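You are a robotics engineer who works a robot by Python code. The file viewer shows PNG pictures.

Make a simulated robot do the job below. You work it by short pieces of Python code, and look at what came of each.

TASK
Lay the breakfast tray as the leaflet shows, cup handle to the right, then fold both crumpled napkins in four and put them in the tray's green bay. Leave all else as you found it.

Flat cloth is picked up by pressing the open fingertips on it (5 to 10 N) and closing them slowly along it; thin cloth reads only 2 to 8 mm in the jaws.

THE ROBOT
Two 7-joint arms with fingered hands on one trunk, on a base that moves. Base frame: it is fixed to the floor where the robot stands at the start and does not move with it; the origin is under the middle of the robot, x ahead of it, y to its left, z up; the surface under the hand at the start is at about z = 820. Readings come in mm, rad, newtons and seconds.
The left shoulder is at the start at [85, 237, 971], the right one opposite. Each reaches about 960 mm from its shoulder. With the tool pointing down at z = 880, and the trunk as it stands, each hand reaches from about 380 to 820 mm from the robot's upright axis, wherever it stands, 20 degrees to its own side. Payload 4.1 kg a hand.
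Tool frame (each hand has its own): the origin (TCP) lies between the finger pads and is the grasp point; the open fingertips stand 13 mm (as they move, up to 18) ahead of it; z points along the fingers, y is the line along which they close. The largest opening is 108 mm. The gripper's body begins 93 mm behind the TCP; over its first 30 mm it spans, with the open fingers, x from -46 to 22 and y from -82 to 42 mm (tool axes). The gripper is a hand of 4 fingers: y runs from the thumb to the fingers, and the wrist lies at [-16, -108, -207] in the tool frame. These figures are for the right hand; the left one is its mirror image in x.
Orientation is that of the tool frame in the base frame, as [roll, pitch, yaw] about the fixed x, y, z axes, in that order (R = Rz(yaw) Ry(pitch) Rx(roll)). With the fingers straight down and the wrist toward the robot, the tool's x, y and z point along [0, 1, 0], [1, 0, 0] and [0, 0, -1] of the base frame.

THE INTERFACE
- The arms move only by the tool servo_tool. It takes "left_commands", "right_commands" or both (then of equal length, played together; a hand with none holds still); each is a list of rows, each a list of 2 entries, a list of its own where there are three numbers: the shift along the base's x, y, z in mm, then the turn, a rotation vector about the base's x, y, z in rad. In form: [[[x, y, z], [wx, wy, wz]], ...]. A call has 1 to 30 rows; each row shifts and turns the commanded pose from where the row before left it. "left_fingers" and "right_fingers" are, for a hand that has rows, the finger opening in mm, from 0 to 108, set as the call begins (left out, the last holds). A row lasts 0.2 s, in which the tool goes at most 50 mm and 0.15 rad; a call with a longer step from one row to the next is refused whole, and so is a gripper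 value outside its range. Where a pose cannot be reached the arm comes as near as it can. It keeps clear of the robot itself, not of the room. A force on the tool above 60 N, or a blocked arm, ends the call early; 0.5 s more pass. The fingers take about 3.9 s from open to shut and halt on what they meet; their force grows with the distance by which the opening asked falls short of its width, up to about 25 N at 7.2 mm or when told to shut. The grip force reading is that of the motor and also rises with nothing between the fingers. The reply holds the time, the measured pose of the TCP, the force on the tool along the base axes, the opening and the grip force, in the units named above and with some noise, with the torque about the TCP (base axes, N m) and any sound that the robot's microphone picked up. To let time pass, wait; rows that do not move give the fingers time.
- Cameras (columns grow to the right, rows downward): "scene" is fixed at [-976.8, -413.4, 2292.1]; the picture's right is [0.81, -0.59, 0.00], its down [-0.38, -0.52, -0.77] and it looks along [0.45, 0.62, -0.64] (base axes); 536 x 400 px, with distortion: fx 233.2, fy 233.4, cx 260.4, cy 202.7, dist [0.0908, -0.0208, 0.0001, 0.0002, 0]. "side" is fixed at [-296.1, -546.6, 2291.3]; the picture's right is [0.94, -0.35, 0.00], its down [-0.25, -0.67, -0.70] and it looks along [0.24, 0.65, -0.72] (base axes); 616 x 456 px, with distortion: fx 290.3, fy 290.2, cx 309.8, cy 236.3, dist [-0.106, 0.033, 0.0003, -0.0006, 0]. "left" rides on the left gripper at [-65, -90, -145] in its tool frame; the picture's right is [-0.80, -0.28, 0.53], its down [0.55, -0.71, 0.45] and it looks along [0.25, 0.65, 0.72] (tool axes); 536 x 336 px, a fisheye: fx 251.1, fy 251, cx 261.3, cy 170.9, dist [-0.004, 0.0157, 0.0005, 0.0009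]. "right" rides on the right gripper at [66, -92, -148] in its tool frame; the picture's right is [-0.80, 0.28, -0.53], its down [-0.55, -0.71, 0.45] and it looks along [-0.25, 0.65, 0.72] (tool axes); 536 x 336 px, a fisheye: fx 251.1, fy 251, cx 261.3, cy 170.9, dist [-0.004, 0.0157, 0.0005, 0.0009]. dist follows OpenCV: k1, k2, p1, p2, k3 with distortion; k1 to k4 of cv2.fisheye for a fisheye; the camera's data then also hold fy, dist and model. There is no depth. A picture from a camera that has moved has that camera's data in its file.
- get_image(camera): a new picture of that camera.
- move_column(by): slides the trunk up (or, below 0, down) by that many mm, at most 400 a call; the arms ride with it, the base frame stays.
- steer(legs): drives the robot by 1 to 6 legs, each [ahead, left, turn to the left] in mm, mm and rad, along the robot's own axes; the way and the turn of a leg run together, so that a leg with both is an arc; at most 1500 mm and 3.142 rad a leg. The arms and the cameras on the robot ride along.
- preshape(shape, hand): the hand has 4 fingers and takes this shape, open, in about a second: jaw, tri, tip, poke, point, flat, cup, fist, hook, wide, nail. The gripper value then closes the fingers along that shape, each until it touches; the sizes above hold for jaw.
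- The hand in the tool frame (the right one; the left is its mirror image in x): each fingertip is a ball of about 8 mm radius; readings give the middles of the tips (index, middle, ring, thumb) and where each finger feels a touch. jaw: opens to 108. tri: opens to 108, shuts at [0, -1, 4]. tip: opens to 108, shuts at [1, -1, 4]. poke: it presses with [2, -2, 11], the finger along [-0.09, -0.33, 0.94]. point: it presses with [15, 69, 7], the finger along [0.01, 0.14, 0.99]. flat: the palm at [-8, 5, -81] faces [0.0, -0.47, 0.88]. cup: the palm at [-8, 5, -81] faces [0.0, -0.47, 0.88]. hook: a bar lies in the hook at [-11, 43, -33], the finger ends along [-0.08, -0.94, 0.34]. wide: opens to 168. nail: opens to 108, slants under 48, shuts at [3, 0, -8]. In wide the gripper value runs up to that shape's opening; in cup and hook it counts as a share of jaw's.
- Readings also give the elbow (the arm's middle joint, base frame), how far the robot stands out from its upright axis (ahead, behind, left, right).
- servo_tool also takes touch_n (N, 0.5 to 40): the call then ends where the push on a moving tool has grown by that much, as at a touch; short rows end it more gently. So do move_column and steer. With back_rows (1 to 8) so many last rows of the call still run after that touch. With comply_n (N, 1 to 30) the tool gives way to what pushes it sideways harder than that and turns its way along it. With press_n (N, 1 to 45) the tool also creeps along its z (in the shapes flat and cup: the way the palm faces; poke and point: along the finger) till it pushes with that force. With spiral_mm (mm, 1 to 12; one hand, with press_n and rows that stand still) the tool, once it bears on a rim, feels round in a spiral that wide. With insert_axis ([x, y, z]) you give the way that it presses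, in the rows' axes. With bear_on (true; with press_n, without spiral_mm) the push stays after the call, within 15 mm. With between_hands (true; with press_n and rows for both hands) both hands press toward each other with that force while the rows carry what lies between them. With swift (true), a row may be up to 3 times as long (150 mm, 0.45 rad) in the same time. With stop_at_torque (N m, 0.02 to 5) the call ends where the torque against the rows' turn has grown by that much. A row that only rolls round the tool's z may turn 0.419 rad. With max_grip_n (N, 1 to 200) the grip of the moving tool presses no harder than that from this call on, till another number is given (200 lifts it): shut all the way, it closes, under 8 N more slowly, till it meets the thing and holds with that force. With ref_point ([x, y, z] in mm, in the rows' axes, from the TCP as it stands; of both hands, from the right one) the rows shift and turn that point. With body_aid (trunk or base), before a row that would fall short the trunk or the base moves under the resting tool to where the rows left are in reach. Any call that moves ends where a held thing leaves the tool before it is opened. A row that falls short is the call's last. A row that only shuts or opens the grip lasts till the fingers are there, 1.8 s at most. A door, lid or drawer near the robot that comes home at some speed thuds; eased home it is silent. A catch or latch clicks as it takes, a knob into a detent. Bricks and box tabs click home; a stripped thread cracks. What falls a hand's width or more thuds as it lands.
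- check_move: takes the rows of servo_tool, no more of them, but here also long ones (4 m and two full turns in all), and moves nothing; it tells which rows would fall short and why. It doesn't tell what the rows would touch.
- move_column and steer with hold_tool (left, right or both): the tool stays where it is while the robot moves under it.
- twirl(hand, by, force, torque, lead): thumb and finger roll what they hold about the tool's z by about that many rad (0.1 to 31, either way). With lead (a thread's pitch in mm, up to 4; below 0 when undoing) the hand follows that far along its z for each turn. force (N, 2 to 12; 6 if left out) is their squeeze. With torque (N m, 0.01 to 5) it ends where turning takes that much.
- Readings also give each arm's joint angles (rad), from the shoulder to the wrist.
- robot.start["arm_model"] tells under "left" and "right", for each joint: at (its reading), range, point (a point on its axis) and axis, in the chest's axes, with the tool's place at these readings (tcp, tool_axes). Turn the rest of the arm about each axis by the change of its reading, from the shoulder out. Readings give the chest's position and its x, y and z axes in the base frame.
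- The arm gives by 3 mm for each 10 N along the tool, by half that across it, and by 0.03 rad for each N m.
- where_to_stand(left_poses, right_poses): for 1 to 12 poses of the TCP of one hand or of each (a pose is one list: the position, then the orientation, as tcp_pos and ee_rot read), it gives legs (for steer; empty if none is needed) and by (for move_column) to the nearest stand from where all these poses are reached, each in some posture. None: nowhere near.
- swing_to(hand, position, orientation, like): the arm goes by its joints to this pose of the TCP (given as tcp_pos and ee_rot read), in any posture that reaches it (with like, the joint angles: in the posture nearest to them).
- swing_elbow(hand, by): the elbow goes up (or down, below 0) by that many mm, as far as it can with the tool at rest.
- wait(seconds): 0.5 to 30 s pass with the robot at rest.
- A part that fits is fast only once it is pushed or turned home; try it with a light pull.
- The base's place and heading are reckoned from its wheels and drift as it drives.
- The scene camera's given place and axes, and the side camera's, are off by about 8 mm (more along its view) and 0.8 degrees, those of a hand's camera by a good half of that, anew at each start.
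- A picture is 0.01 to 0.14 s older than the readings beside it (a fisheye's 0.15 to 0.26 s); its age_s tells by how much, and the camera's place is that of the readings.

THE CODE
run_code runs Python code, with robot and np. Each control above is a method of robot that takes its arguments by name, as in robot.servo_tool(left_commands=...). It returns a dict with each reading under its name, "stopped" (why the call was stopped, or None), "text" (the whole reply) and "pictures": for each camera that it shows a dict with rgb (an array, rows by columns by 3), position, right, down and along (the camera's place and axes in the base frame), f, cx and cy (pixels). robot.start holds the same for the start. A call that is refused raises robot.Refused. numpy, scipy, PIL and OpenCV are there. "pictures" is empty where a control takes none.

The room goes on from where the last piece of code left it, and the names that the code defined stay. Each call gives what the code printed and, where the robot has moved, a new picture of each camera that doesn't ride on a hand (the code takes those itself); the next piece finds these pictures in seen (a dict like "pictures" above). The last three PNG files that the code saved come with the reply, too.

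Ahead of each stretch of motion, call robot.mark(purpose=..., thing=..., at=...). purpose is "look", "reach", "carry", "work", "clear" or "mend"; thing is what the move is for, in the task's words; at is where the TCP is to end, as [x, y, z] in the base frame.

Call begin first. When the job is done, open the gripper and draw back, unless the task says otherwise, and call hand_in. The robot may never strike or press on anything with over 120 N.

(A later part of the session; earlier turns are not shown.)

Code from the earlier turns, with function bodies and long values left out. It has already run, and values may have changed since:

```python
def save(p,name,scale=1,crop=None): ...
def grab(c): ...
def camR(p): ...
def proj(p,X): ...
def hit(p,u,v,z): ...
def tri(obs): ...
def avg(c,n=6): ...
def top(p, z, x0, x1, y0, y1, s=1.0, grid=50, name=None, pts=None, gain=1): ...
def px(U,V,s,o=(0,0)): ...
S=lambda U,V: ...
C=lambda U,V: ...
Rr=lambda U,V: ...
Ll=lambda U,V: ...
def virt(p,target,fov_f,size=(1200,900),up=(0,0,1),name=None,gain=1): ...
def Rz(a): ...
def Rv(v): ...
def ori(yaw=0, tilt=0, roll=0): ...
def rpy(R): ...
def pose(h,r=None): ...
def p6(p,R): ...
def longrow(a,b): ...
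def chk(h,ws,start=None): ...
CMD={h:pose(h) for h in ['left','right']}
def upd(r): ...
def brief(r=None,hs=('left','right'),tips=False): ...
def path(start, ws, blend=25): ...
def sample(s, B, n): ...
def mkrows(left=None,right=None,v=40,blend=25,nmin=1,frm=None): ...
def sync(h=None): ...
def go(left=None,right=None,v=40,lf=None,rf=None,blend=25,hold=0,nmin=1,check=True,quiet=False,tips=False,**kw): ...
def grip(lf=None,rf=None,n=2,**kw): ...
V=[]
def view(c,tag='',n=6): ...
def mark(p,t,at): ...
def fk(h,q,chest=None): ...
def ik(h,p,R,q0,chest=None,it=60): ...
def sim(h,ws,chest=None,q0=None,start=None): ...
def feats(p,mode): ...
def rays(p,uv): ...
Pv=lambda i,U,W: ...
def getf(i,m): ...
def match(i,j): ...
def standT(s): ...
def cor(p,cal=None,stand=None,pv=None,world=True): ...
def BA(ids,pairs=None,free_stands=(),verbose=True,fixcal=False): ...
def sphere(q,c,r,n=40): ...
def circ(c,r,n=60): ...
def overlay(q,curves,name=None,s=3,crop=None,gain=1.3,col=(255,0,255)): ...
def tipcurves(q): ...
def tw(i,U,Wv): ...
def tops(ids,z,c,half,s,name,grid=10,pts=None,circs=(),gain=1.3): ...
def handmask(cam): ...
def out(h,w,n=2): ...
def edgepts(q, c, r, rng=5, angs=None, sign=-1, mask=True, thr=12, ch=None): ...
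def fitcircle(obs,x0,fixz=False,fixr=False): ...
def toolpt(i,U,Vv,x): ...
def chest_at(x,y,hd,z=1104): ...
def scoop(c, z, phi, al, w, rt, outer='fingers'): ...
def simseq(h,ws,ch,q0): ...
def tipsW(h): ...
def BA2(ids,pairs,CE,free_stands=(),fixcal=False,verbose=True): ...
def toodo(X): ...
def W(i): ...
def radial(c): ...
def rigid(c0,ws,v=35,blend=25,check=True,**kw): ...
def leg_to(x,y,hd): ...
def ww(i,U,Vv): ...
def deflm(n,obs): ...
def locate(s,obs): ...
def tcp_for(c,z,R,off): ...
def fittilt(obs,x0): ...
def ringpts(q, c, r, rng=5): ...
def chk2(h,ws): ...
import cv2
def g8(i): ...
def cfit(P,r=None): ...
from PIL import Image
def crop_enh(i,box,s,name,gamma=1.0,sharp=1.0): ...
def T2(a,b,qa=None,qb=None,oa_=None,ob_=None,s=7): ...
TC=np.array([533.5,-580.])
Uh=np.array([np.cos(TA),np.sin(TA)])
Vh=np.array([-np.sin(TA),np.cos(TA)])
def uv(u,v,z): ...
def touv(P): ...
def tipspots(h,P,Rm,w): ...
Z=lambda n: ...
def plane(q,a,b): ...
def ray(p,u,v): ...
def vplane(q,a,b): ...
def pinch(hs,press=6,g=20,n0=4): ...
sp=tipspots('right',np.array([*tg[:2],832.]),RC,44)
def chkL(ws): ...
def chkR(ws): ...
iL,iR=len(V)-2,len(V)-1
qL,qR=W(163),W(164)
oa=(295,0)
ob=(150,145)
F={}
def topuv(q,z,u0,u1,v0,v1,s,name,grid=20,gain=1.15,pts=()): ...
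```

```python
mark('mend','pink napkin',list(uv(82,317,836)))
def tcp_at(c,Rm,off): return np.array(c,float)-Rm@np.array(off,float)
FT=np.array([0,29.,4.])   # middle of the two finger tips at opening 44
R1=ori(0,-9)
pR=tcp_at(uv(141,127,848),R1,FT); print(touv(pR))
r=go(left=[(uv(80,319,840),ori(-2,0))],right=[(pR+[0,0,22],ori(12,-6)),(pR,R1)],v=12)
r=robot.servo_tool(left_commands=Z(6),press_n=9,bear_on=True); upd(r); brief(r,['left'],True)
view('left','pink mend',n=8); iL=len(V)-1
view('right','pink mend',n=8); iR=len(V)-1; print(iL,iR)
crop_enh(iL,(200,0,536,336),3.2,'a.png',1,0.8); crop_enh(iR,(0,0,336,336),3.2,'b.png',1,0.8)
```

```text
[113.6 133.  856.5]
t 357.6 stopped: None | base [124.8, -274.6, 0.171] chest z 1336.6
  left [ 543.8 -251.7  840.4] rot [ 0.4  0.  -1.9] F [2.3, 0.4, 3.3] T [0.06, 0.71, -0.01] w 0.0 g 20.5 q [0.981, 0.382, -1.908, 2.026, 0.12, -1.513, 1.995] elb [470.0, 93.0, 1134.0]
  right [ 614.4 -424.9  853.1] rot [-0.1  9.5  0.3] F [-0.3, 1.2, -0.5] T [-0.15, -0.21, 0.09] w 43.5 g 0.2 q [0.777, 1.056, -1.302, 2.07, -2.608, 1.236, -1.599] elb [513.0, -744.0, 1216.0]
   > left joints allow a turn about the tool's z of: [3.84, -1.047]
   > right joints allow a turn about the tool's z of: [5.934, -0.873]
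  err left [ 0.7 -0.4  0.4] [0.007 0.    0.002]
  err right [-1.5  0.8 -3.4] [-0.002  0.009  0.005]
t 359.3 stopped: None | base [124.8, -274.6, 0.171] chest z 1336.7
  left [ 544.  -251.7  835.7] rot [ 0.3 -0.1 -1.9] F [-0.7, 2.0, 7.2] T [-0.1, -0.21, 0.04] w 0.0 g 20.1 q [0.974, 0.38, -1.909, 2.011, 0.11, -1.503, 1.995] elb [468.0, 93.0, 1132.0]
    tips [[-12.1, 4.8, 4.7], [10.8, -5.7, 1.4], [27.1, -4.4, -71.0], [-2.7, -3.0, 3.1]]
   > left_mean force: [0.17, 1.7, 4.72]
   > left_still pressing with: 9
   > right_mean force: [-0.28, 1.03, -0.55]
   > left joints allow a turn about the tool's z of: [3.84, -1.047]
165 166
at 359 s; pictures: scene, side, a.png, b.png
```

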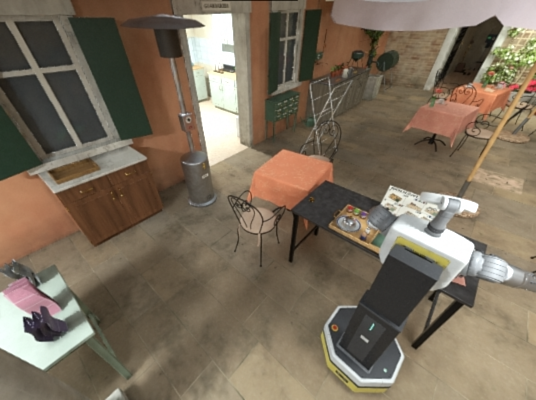

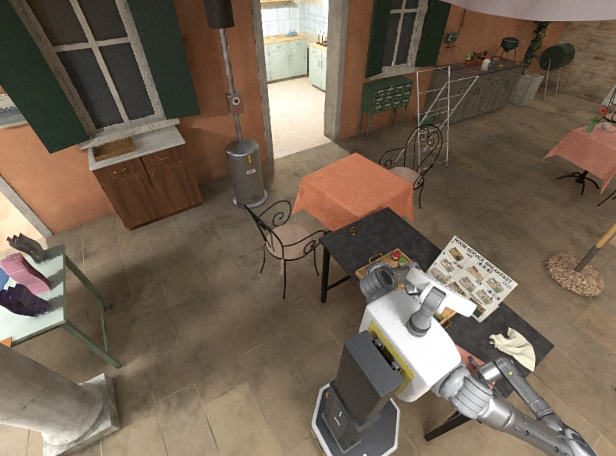

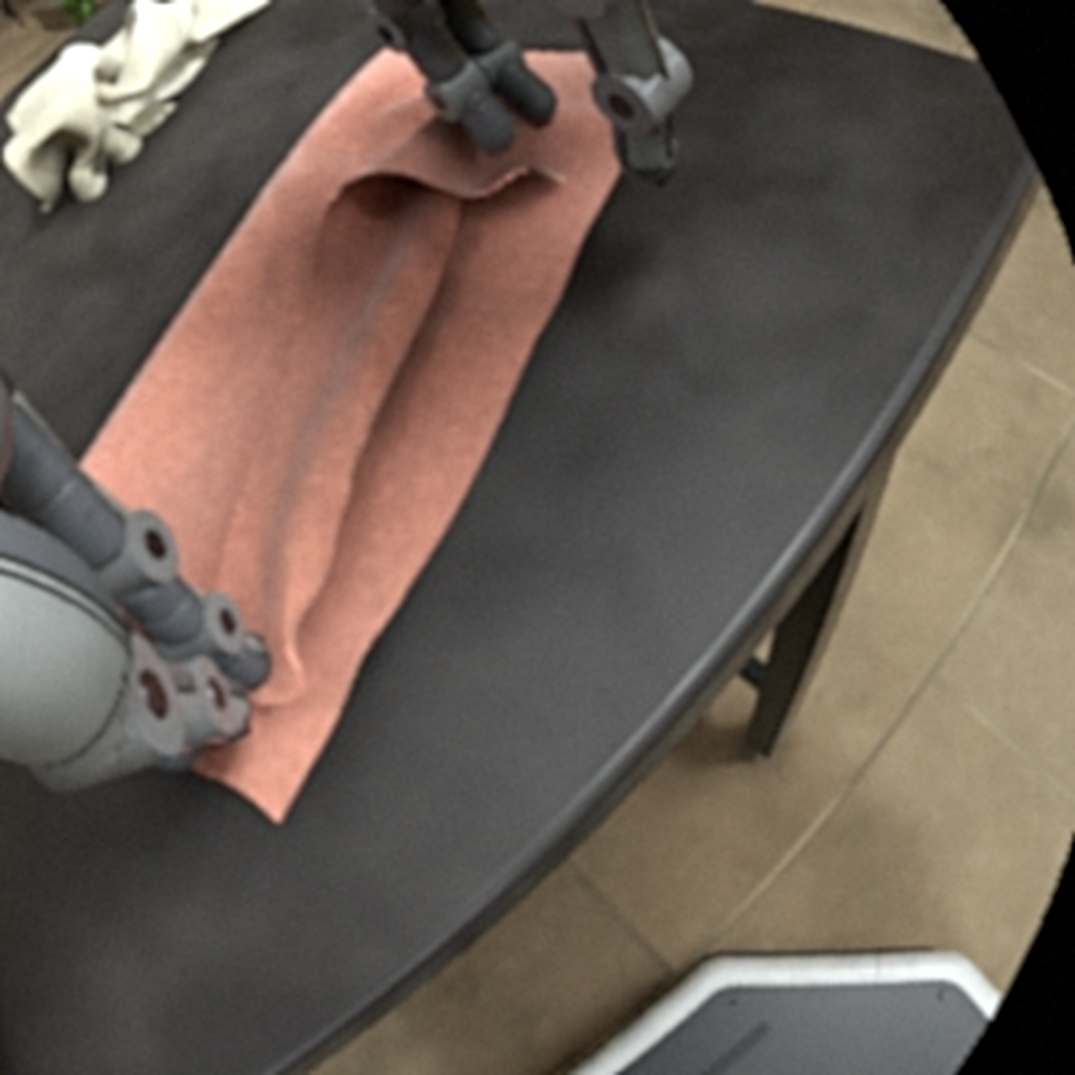

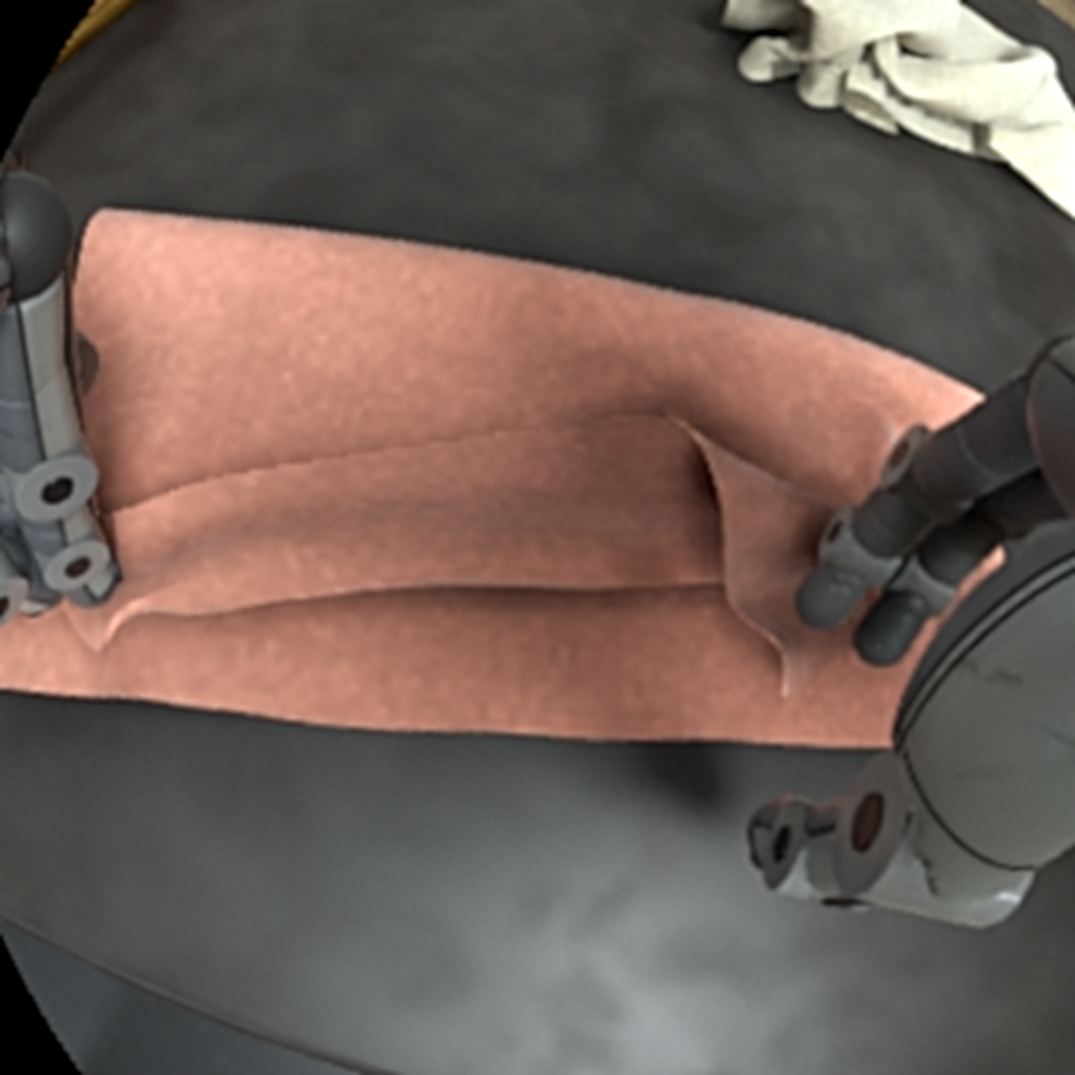

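```python
qL,qR=W(165),W(166)
X,res=tri([(qL,*px(565,181,3.2,(200,0))),(qR,*px(785,697,3.2))]); print('tip',touv(X),res); Ctip=X
X,res=tri([(qL,*px(470,196,3.2,(200,0))),(qR,*px(735,610,3.2))]); print('valley',touv(X),res)
print('D',touv(hit(qL,*px(281,824,3.2,(200,0)),822)))
print('near edge',[touv(hit(qR,*px(u,v,3.2),822)) for u,v in [(100,700),(400,732),(700,742),(885,748)]])
print('right edge',[touv(hit(qL,*px(u,v,3.2,(200,0)),822)) for u,v in [(530,50),(585,52)]])
print(touv(tipsW('right')[0]),touv(tipsW('right')[1]))
_=topuv(qR,826,30,280,20,380,3.2,'b.png')
```

```text
tip [121.5 133.6 824.3] [array([-0.2,  0.1]), array([0.1, 0.2])]
valley [137.3 157.2 832.3] [array([ 1.7, -0.7]), array([-1.5, -1.8])]
D [ 46.4 323.  822. ]
near edge [array([ 59.7, 293.5, 822. ]), array([ 81.3, 222.5, 822. ]), array([103.6, 152.4, 822. ]), array([117.6, 100.1, 822. ])]
right edge [array([185. ,  68.5, 822. ]), array([161.6,  62.9, 822. ])]
[142.3 136.8 843.2] [138.3 119.1 844.3]
at 359 s; pictures: b.png
```

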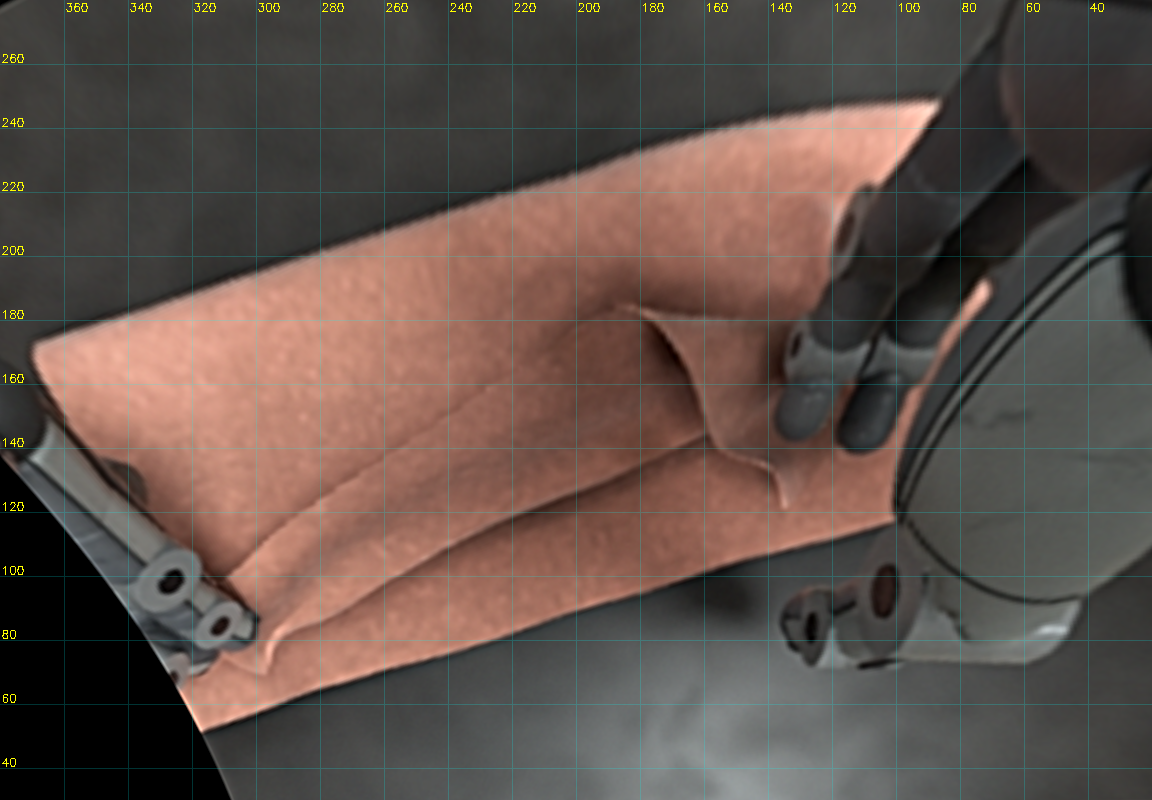

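```python
from scipy.spatial.transform import Rotation as Ro
def rows_between(P0,R0,P1,R1_,n):
    dv=Ro.from_matrix(R1_@R0.T).as_rotvec()/n
    return [[list(map(float,(P1-P0)/n)),list(map(float,dv))] for _ in range(n)]
mark('mend','pink napkin',list(uv(113,70,840)))
pR=tcp_at(uv(140,130,835),R1,FT)+[1.5,-0.8,3.4]
r=go(right=[(pR,R1)],v=6)
r=robot.servo_tool(right_commands=Z(4),press_n=3.5); upd(r); brief(r,['right','left'],True)
Pm,Rm=pose('right'); c0=Pm+Rm@FT; print(touv(c0))
c1=uv(136,98,c0[2])
rw=rows_between(c0,R1,c1,ori(25,-9),6)
r=robot.servo_tool(right_commands=rw,press_n=3.5,ref_point=list(map(float,c0-Pm))); upd(r); brief(r,['right','left'],True)
view('left','pink wipe',n=8); iL=len(V)-1
view('right','pink wipe',n=8); iR=len(V)-1; print(iL,iR)
crop_enh(iL,(200,0,536,336),3.2,'a.png',1,0.8); crop_enh(iR,(0,0,336,336),3.2,'b.png',1,0.8)
```

```text
t 360.6 stopped: None | base [124.8, -274.6, 0.171] chest z 1336.7
  right [ 614.7 -423.5  843.4] rot [-0.1  9.5  0.3] F [-0.6, 1.1, 0.4] T [-0.13, -0.24, 0.06] w 43.5 g 0.0 q [0.768, 1.04, -1.309, 2.047, -2.625, 1.223, -1.599] elb [513.0, -741.0, 1210.0]
   > left_still pressing with: 9
   > right joints allow a turn about the tool's z of: [5.934, -0.873]
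  err right [-1.1  0.3 -3.5] [-0.002  0.009  0.005]
t 361.9 stopped: None | base [124.8, -274.6, 0.171] chest z 1336.7
  right [ 614.3 -423.   839.1] rot [-0.1  9.5  0.3] F [-0.4, 0.7, 0.4] T [-0.02, -0.27, 0.1] w 43.5 g 0.1 q [0.763, 1.035, -1.312, 2.039, -2.634, 1.218, -1.597] elb [513.0, -740.0, 1207.0]
    tips [[9.1, 29.8, 4.9], [-9.0, 29.4, 3.9], [-27.0, -7.4, -60.0], [-2.6, -29.5, 2.6]]
  left [ 544.2 -251.9  835.6] rot [ 0.3 -0.1 -1.9] F [-0.9, 2.8, 8.1] T [-0.18, -0.09, -0.06] w 0.0 g 19.9 q [0.974, 0.379, -1.909, 2.009, 0.112, -1.501, 1.993] elb [468.0, 92.0, 1132.0]
    tips [[-12.1, 4.8, 4.7], [10.8, -5.7, 1.4], [27.1, -4.4, -71.0], [-2.7, -3.0, 3.1]]
   > left_mean force: [-0.89, 2.82, 8.42]
   > left_still pressing with: 9
   > right_mean force: [-0.7, 0.89, 0.27]
   > right joints allow a turn about the tool's z of: [5.934, -0.873]
[139.9 130.1 830.4]
t 363.6 stopped: None | base [124.8, -274.6, 0.171] chest z 1336.6
  right [ 619.7 -467.   838.6] rot [ 0.1  9.  25.4] F [-1.0, 2.0, 1.8] T [-0.09, -0.27, -0.03] w 43.9 g 0.1 q [0.829, 1.203, -1.45, 1.986, -2.543, 0.78, -2.025] elb [499.0, -776.0, 1261.0]
    tips [[9.7, 30.2, 4.5], [-9.0, 29.4, 3.9], [-27.0, -7.4, -60.0], [-2.6, -29.5, 2.6]]
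  left [ 544.2 -252.3  835.6] rot [ 0.3 -0.1 -1.9] F [-0.5, 2.3, 7.9] T [-0.18, -0.08, -0.06] w 0.0 g 20.7 q [0.974, 0.379, -1.909, 2.009, 0.112, -1.501, 1.993] elb [468.0, 92.0, 1132.0]
    tips [[-12.1, 4.8, 4.7], [10.8, -5.7, 1.4], [27.1, -4.4, -71.0], [-2.7, -3.0, 3.1]]
   > left_still pressing with: 9
   > right joints allow a turn about the tool's z of: [6.283, -0.524]
167 168
at 364 s; pictures: scene, side, a.png, b.png
```

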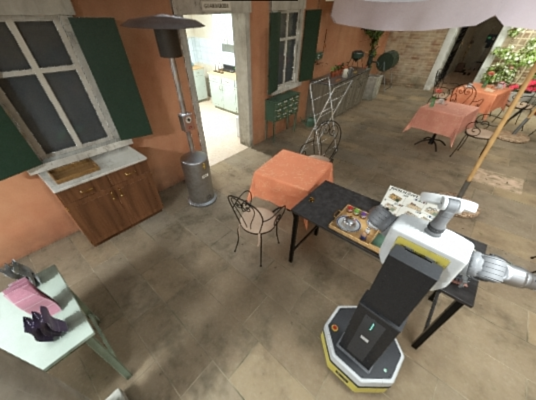

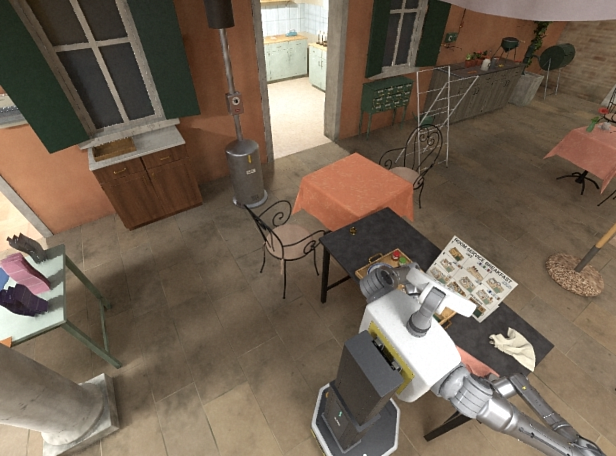

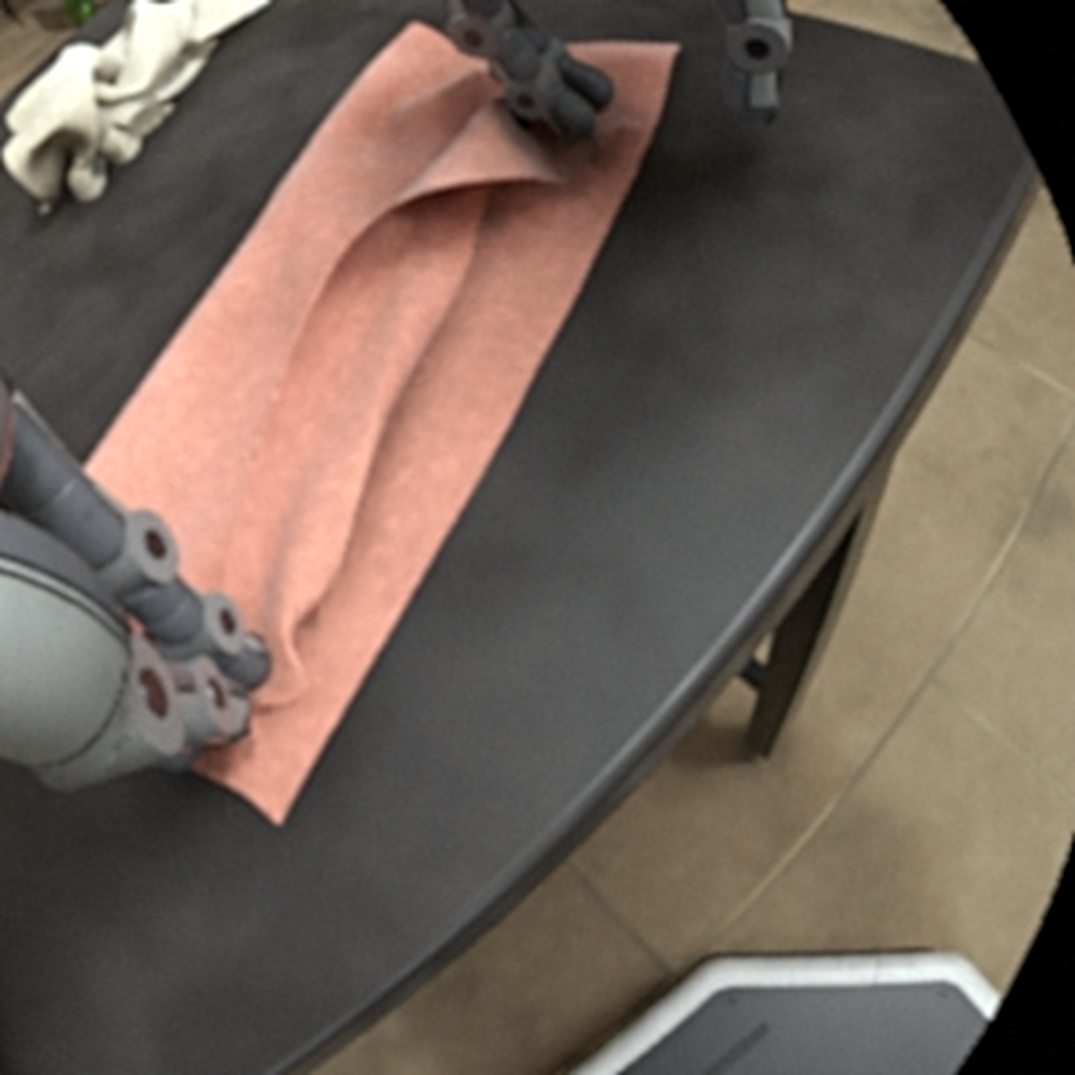

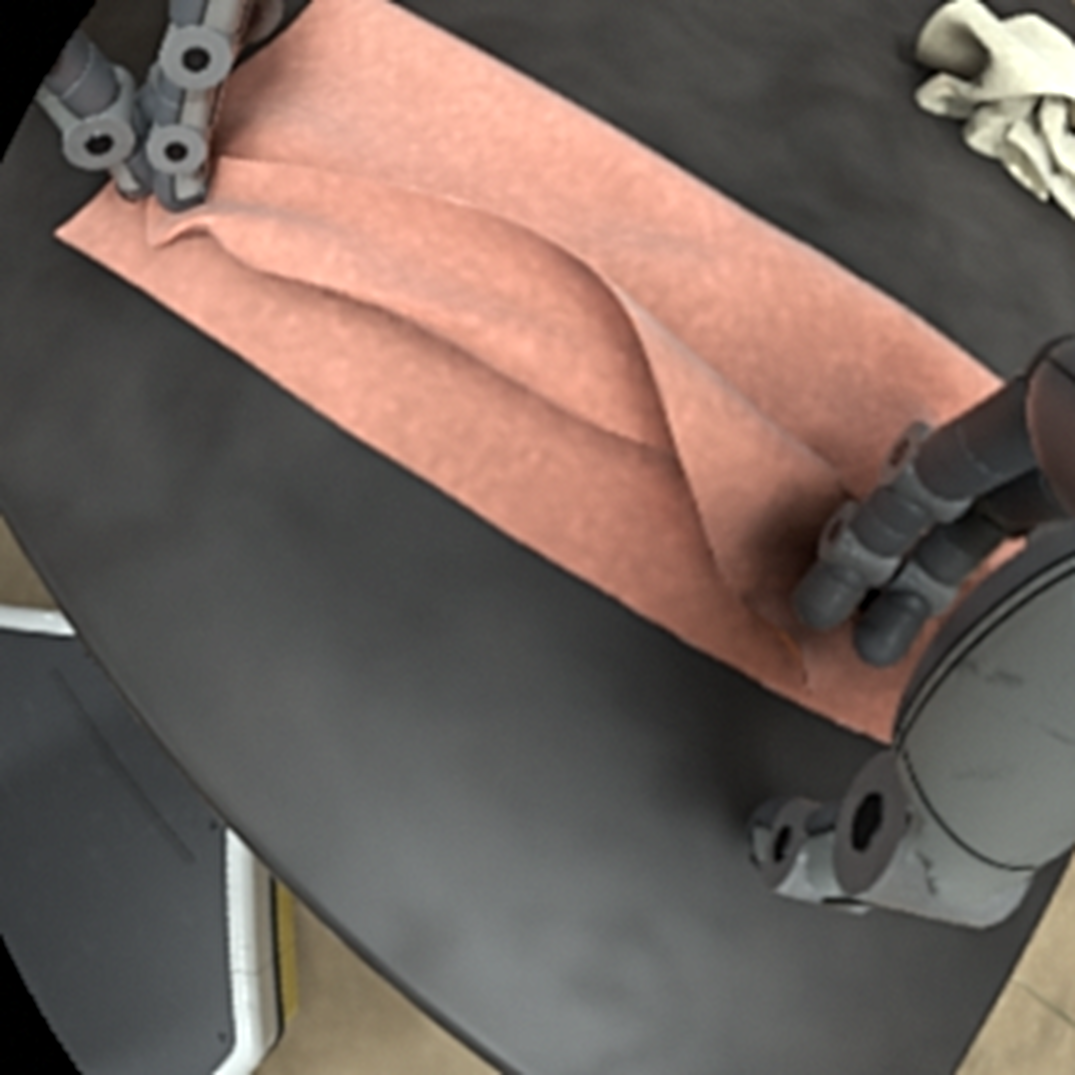

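```python
qL,qR=W(167),W(168)
tip=hit(qR,*px(808,688,3.2),823); Bc=hit(qL,*px(682,45,3.2,(200,0)),821.5); print(touv(tip),touv(Bc))
Pm,Rm=pose('right'); c0=Pm+Rm@FT; print(touv(c0))
off=Ro.from_euler('z',25,degrees=True).apply(tip-c0); c1=Bc-off; c1[2]=c0[2]; print(touv(c1))
rw=rows_between(c0,ori(25,-9),c1,ori(50,-9),7)
r=robot.servo_tool(right_commands=rw,press_n=3.5,ref_point=list(map(float,c0-Pm))); upd(r); brief(r,['right','left'],True)
view('left','pink wipe',n=8); iL=len(V)-1
view('right','pink wipe',n=8); iR=len(V)-1; print(iL,iR)
crop_enh(iL,(200,0,536,336),3.2,'a.png',1,0.8); crop_enh(iR,(0,0,336,336),3.2,'b.png',1,0.8)
```

```text
[117.6  95.7 823. ] [128.7  44.1 821.5]
[135.8  98.2 830.1]
[144.2  54.  830.1]
t 365.5 stopped: None | base [124.8, -274.6, 0.171] chest z 1336.6
  right [ 645.5 -518.5  838.3] rot [ 0.2  9.2 50.3] F [-0.2, 2.1, 0.3] T [-0.1, -0.09, -0.02] w 43.6 g 0.1 q [1.175, 1.243, -1.988, 1.737, -1.997, 0.195, -2.801] elb [529.0, -760.0, 1334.0]
    tips [[8.1, 28.8, 4.5], [-9.0, 29.4, 3.9], [-27.0, -7.4, -60.0], [-2.6, -29.5, 2.6]]
  left [ 543.9 -252.3  835.4] rot [ 0.2 -0.2 -2. ] F [-0.4, 1.9, 9.0] T [-0.17, -0.1, -0.14] w 0.0 g 20.3 q [0.972, 0.38, -1.909, 2.011, 0.108, -1.503, 1.995] elb [468.0, 93.0, 1131.0]
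    tips [[-12.1, 4.8, 4.7], [10.8, -5.7, 1.4], [27.1, -4.4, -71.0], [-2.7, -3.0, 3.1]]
   > left_still pressing with: 9
   > right joints allow a turn about the tool's z of: [0.0, 0.0]
169 170
at 366 s; pictures: scene, side, a.png, b.png
```

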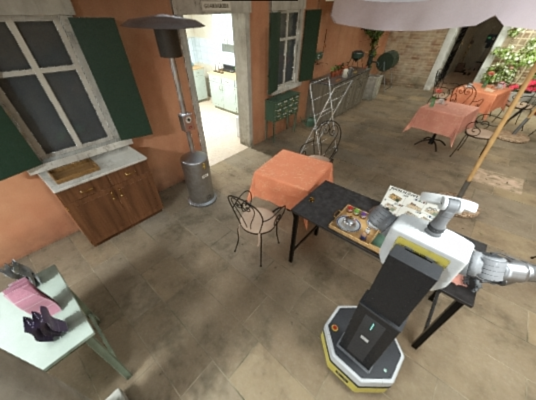

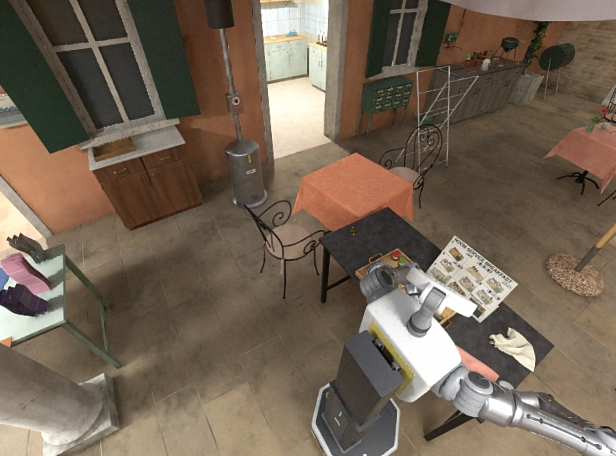

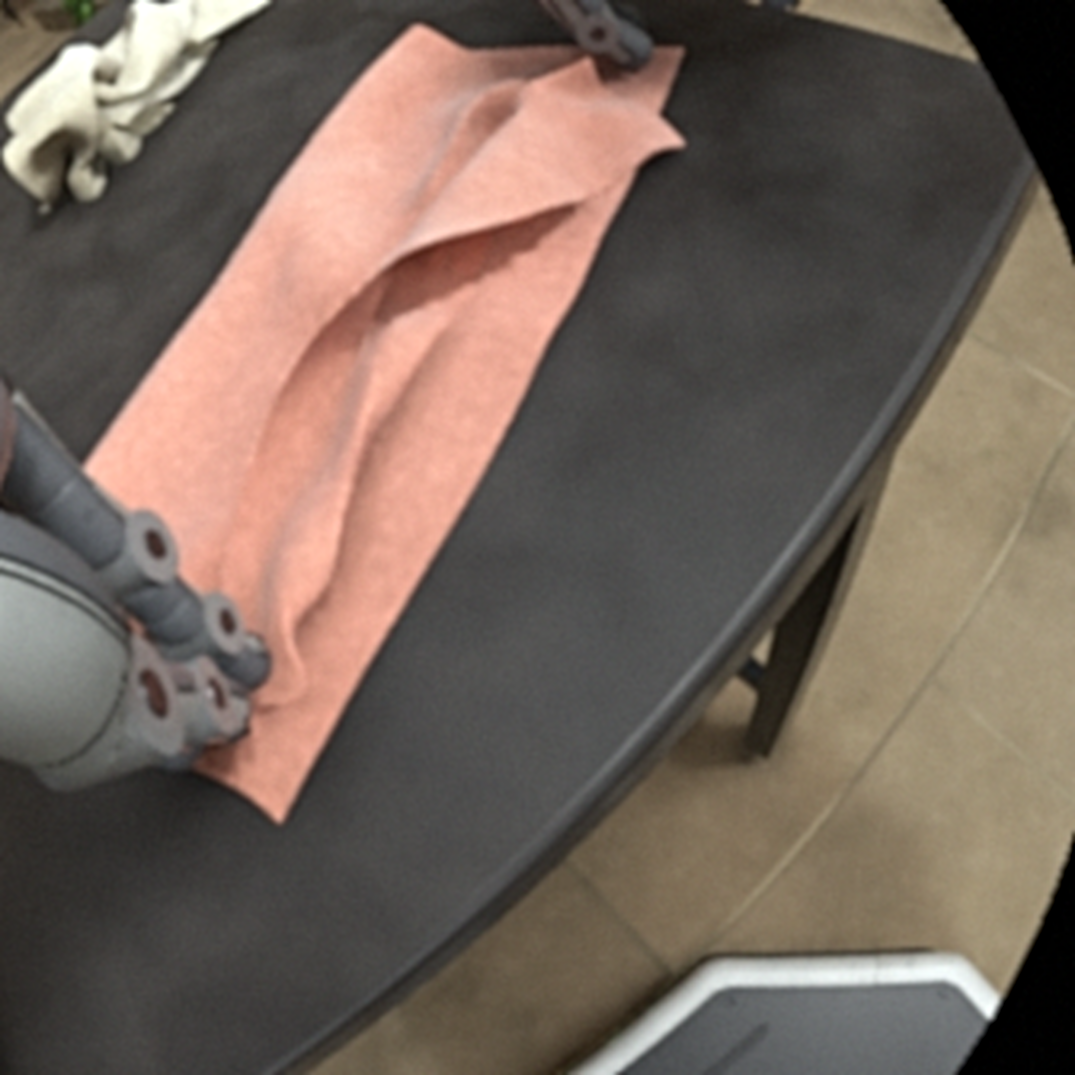

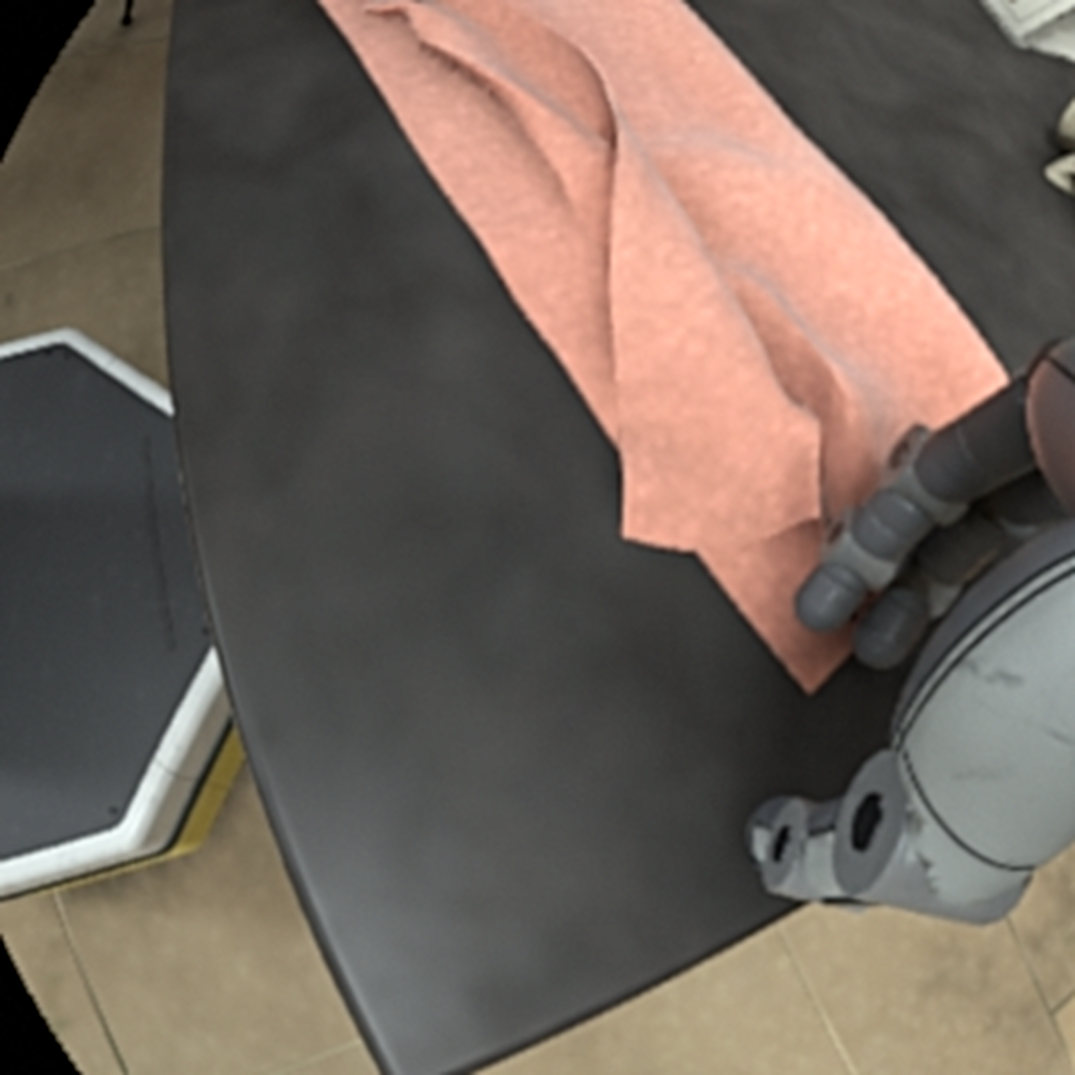

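```python
sync('left'); sync('right')
mark('mend','pink napkin',list(uv(48,322,845)))
r=go(left=[(uv(84,324,870),ori(-2,0)),(uv(80,330,918),ori(0,4))],v=12,hold=1)
view('left','pink left lift',n=8); iL=len(V)-1
view('right','pink left lift',n=8); iR=len(V)-1; print(iL,iR)
crop_enh(iL,(200,0,536,336),3.2,'a.png',1,0.8); crop_enh(iR,(0,0,336,236),3.2,'b.png',1,0.8)
```

```text
t 368.2 stopped: None | base [124.8, -274.6, 0.171] chest z 1337.4
  left [ 541.1 -239.8  914.9] rot [ 0.4 -3.6 -0. ] F [0.1, 2.2, 1.2] T [-0.11, 0.07, -0.24] w 0.0 g 19.5 q [1.037, 0.428, -1.852, 2.224, 0.136, -1.698, 2.007] elb [481.0, 105.0, 1160.0]
   > left joints allow a turn about the tool's z of: [3.665, -0.873]
  err left [ 0.3  0.7 -3.1] [0.007 0.007 0.   ]
171 172
at 369 s; pictures: scene, side, a.png, b.png
```

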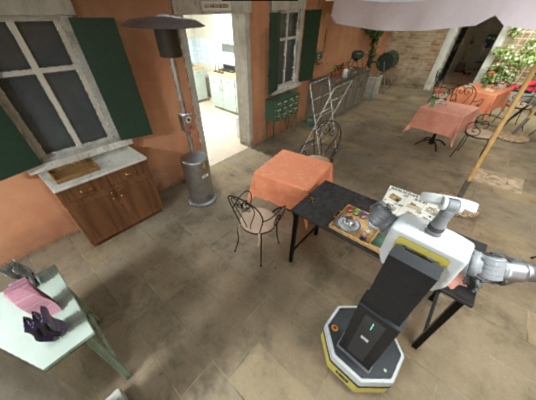

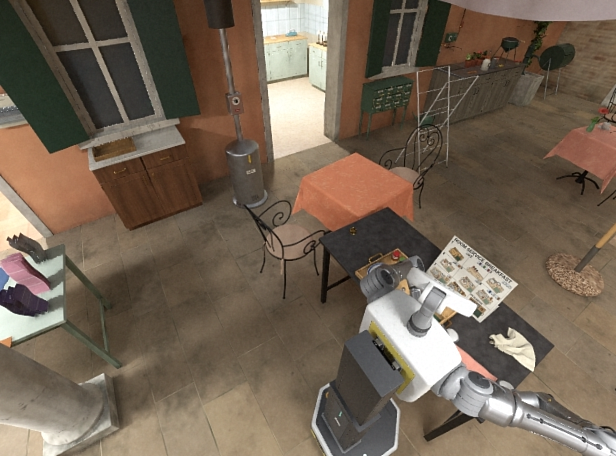

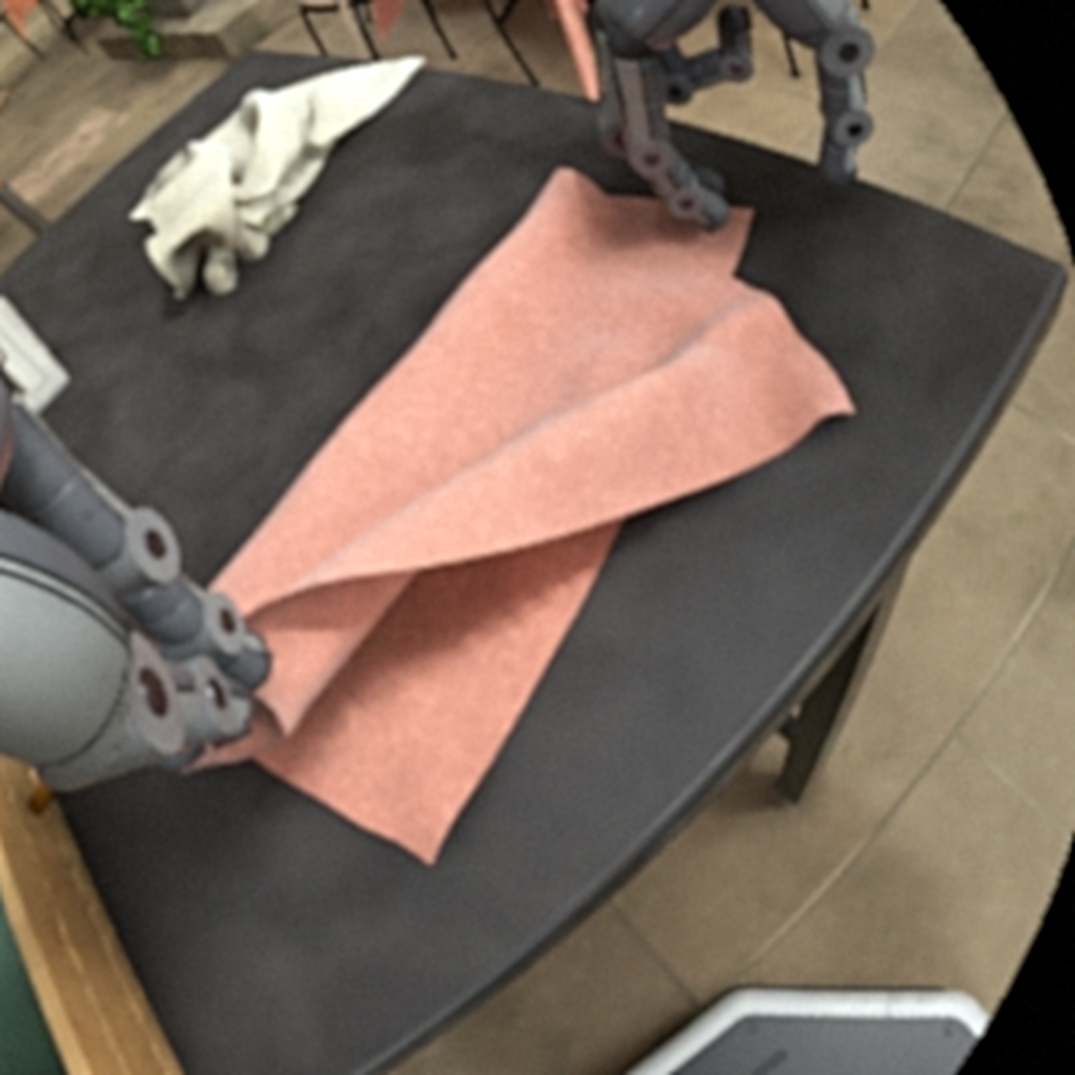

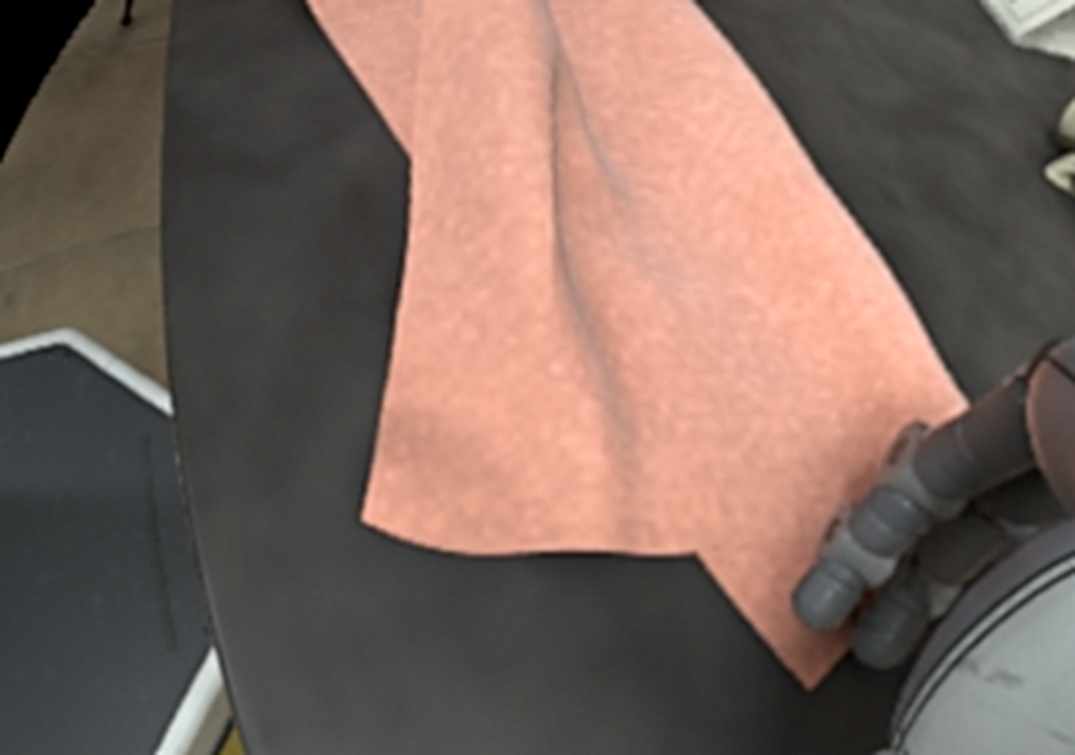

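```python
qL,qR=W(171),W(172)
X,res=tri([(qL,*px(856,410,3.2,(200,0))),(qR,*px(361,520,3.2))]); print('C',touv(X),res); Ctip=X
X,res=tri([(qL,*px(754,210,3.2,(200,0))),(qR,*px(810,690,3.2))]); print('B',touv(X),res)
X,res=tri([(qL,*px(735,273,3.2,(200,0))),(qR,*px(696,553,3.2))]); print('cross',touv(X),res)
print('D',touv(hit(qL,*px(432,864,3.2,(200,0)),822)),'fold end',touv(hit(qL,*px(567,168,3.2,(200,0)),835)),touv(hit(qL,*px(567,168,3.2,(200,0)),845)))
_=topuv(qL,824,0,300,20,380,3.0,'a.png')
_=topuv(qR,824,0,300,20,380,3.0,'b.png')
```

```text
C [ 40.9 115.7 822.1] [array([-0.5, -0.2]), array([-0.7,  0.5])]
B [130.4  42.9 819.9] [array([-0.5, -0.3]), array([-0.9,  0.5])]
cross [114.8  84.5 823.3] [array([-0.5, -0.3]), array([-0.9,  0.5])]
D [ 41.4 323.4 822. ] fold end [213.4  71.7 835. ] [202.2  81.2 845. ]
at 369 s; pictures: a.png, b.png
```

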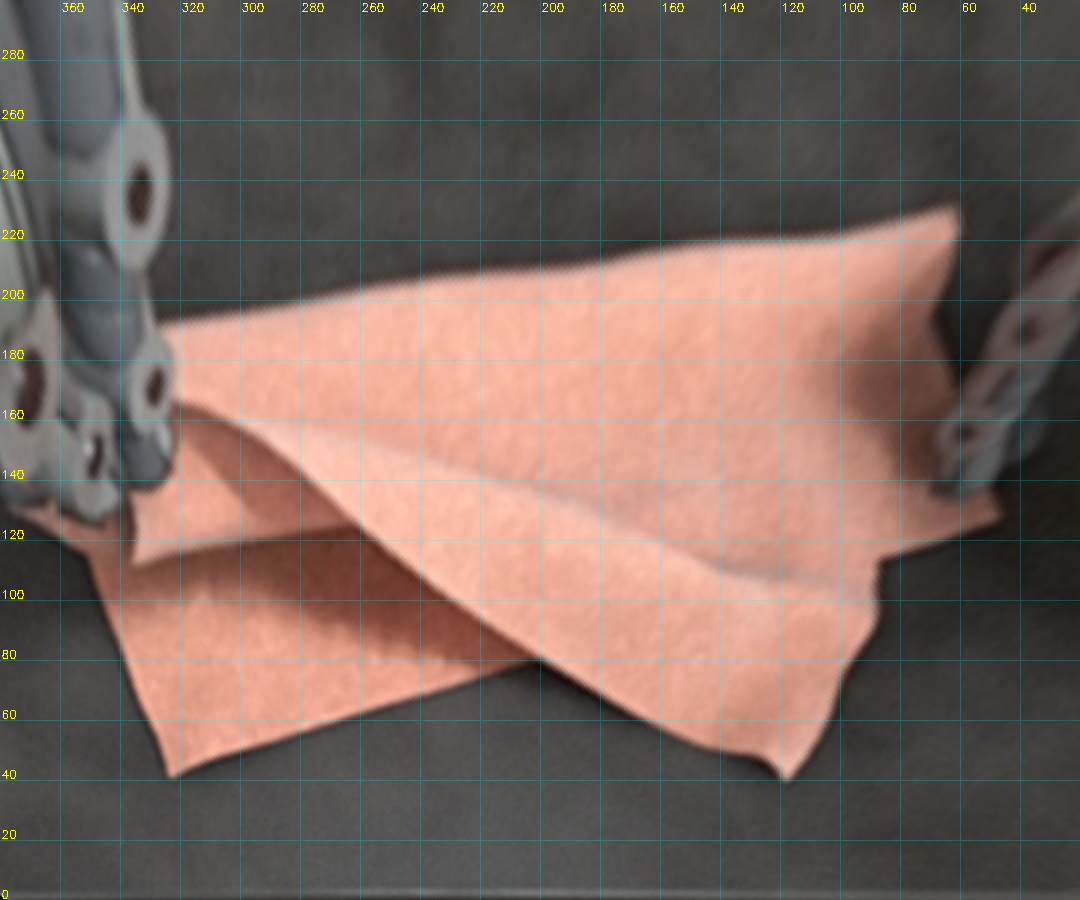

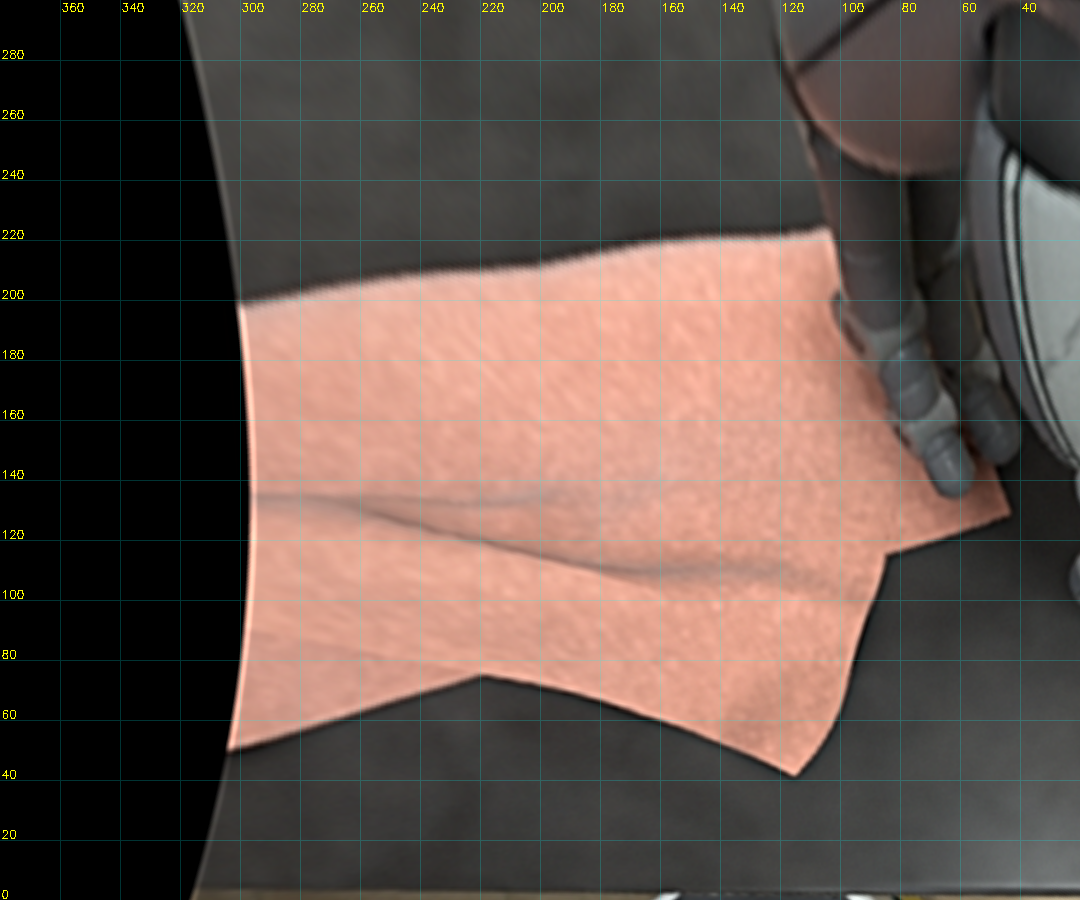

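```python
sync('right')
mark('mend','pink napkin',list(uv(74,110,833)))
RC=ori(-8,0.3)
pc=uv(74.5,110.3,858)
P_=CMD['right'][0]
r=go(right=[(P_+[0,0,25],ori(45,-6)),(uv(85,90,875),ori(10,0)),(pc,RC)],v=16,rf=38,tips=True)
view('left','pink C2',n=8); iL=len(V)-1
view('right','pink C2',n=8); iR=len(V)-1; print(iL,iR)
sp=tipspots('right',uv(74.5,110.3,832),RC,38)
_=topuv(W(iR),823,10,160,40,200,6,'b.png',grid=10,pts=sp)
_=topuv(W(iL),823,10,160,40,200,6,'a.png',grid=10,pts=sp)
```

```text
NOT MOVED: right hand would fall short: row 21 (row 21: joint 5 at its end (1 is at the shoulder); short by 4.0 mm and 0.035 rad; another posture of the arm reaches the last pose; with body_aid the robot looks for a place from which the rows are in reach)
right fingertips at the last pose, as now bent (base frame): [[612.0, -450.0, 854.0], [610.0, -469.0, 854.0], [571.0, -481.0, 918.0], [552.0, -454.0, 855.0]]
Traceback (most recent call last):
  File "code147", line 7, in <module>
    r=go(right=[(P_+[0,0,25],ori(45,-6)),(uv(85,90,875),ori(10,0)),(pc,RC)],v=16,rf=38,tips=True)
  File "code7", line 60, in go
    if 'short' in t: print('NOT MOVED:',t); raise RuntimeError('short')
                                            ^^^^^^^^^^^^^^^^^^^^^^^^^^^
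RuntimeError: short
at 369 s; pictures: scene, side
```

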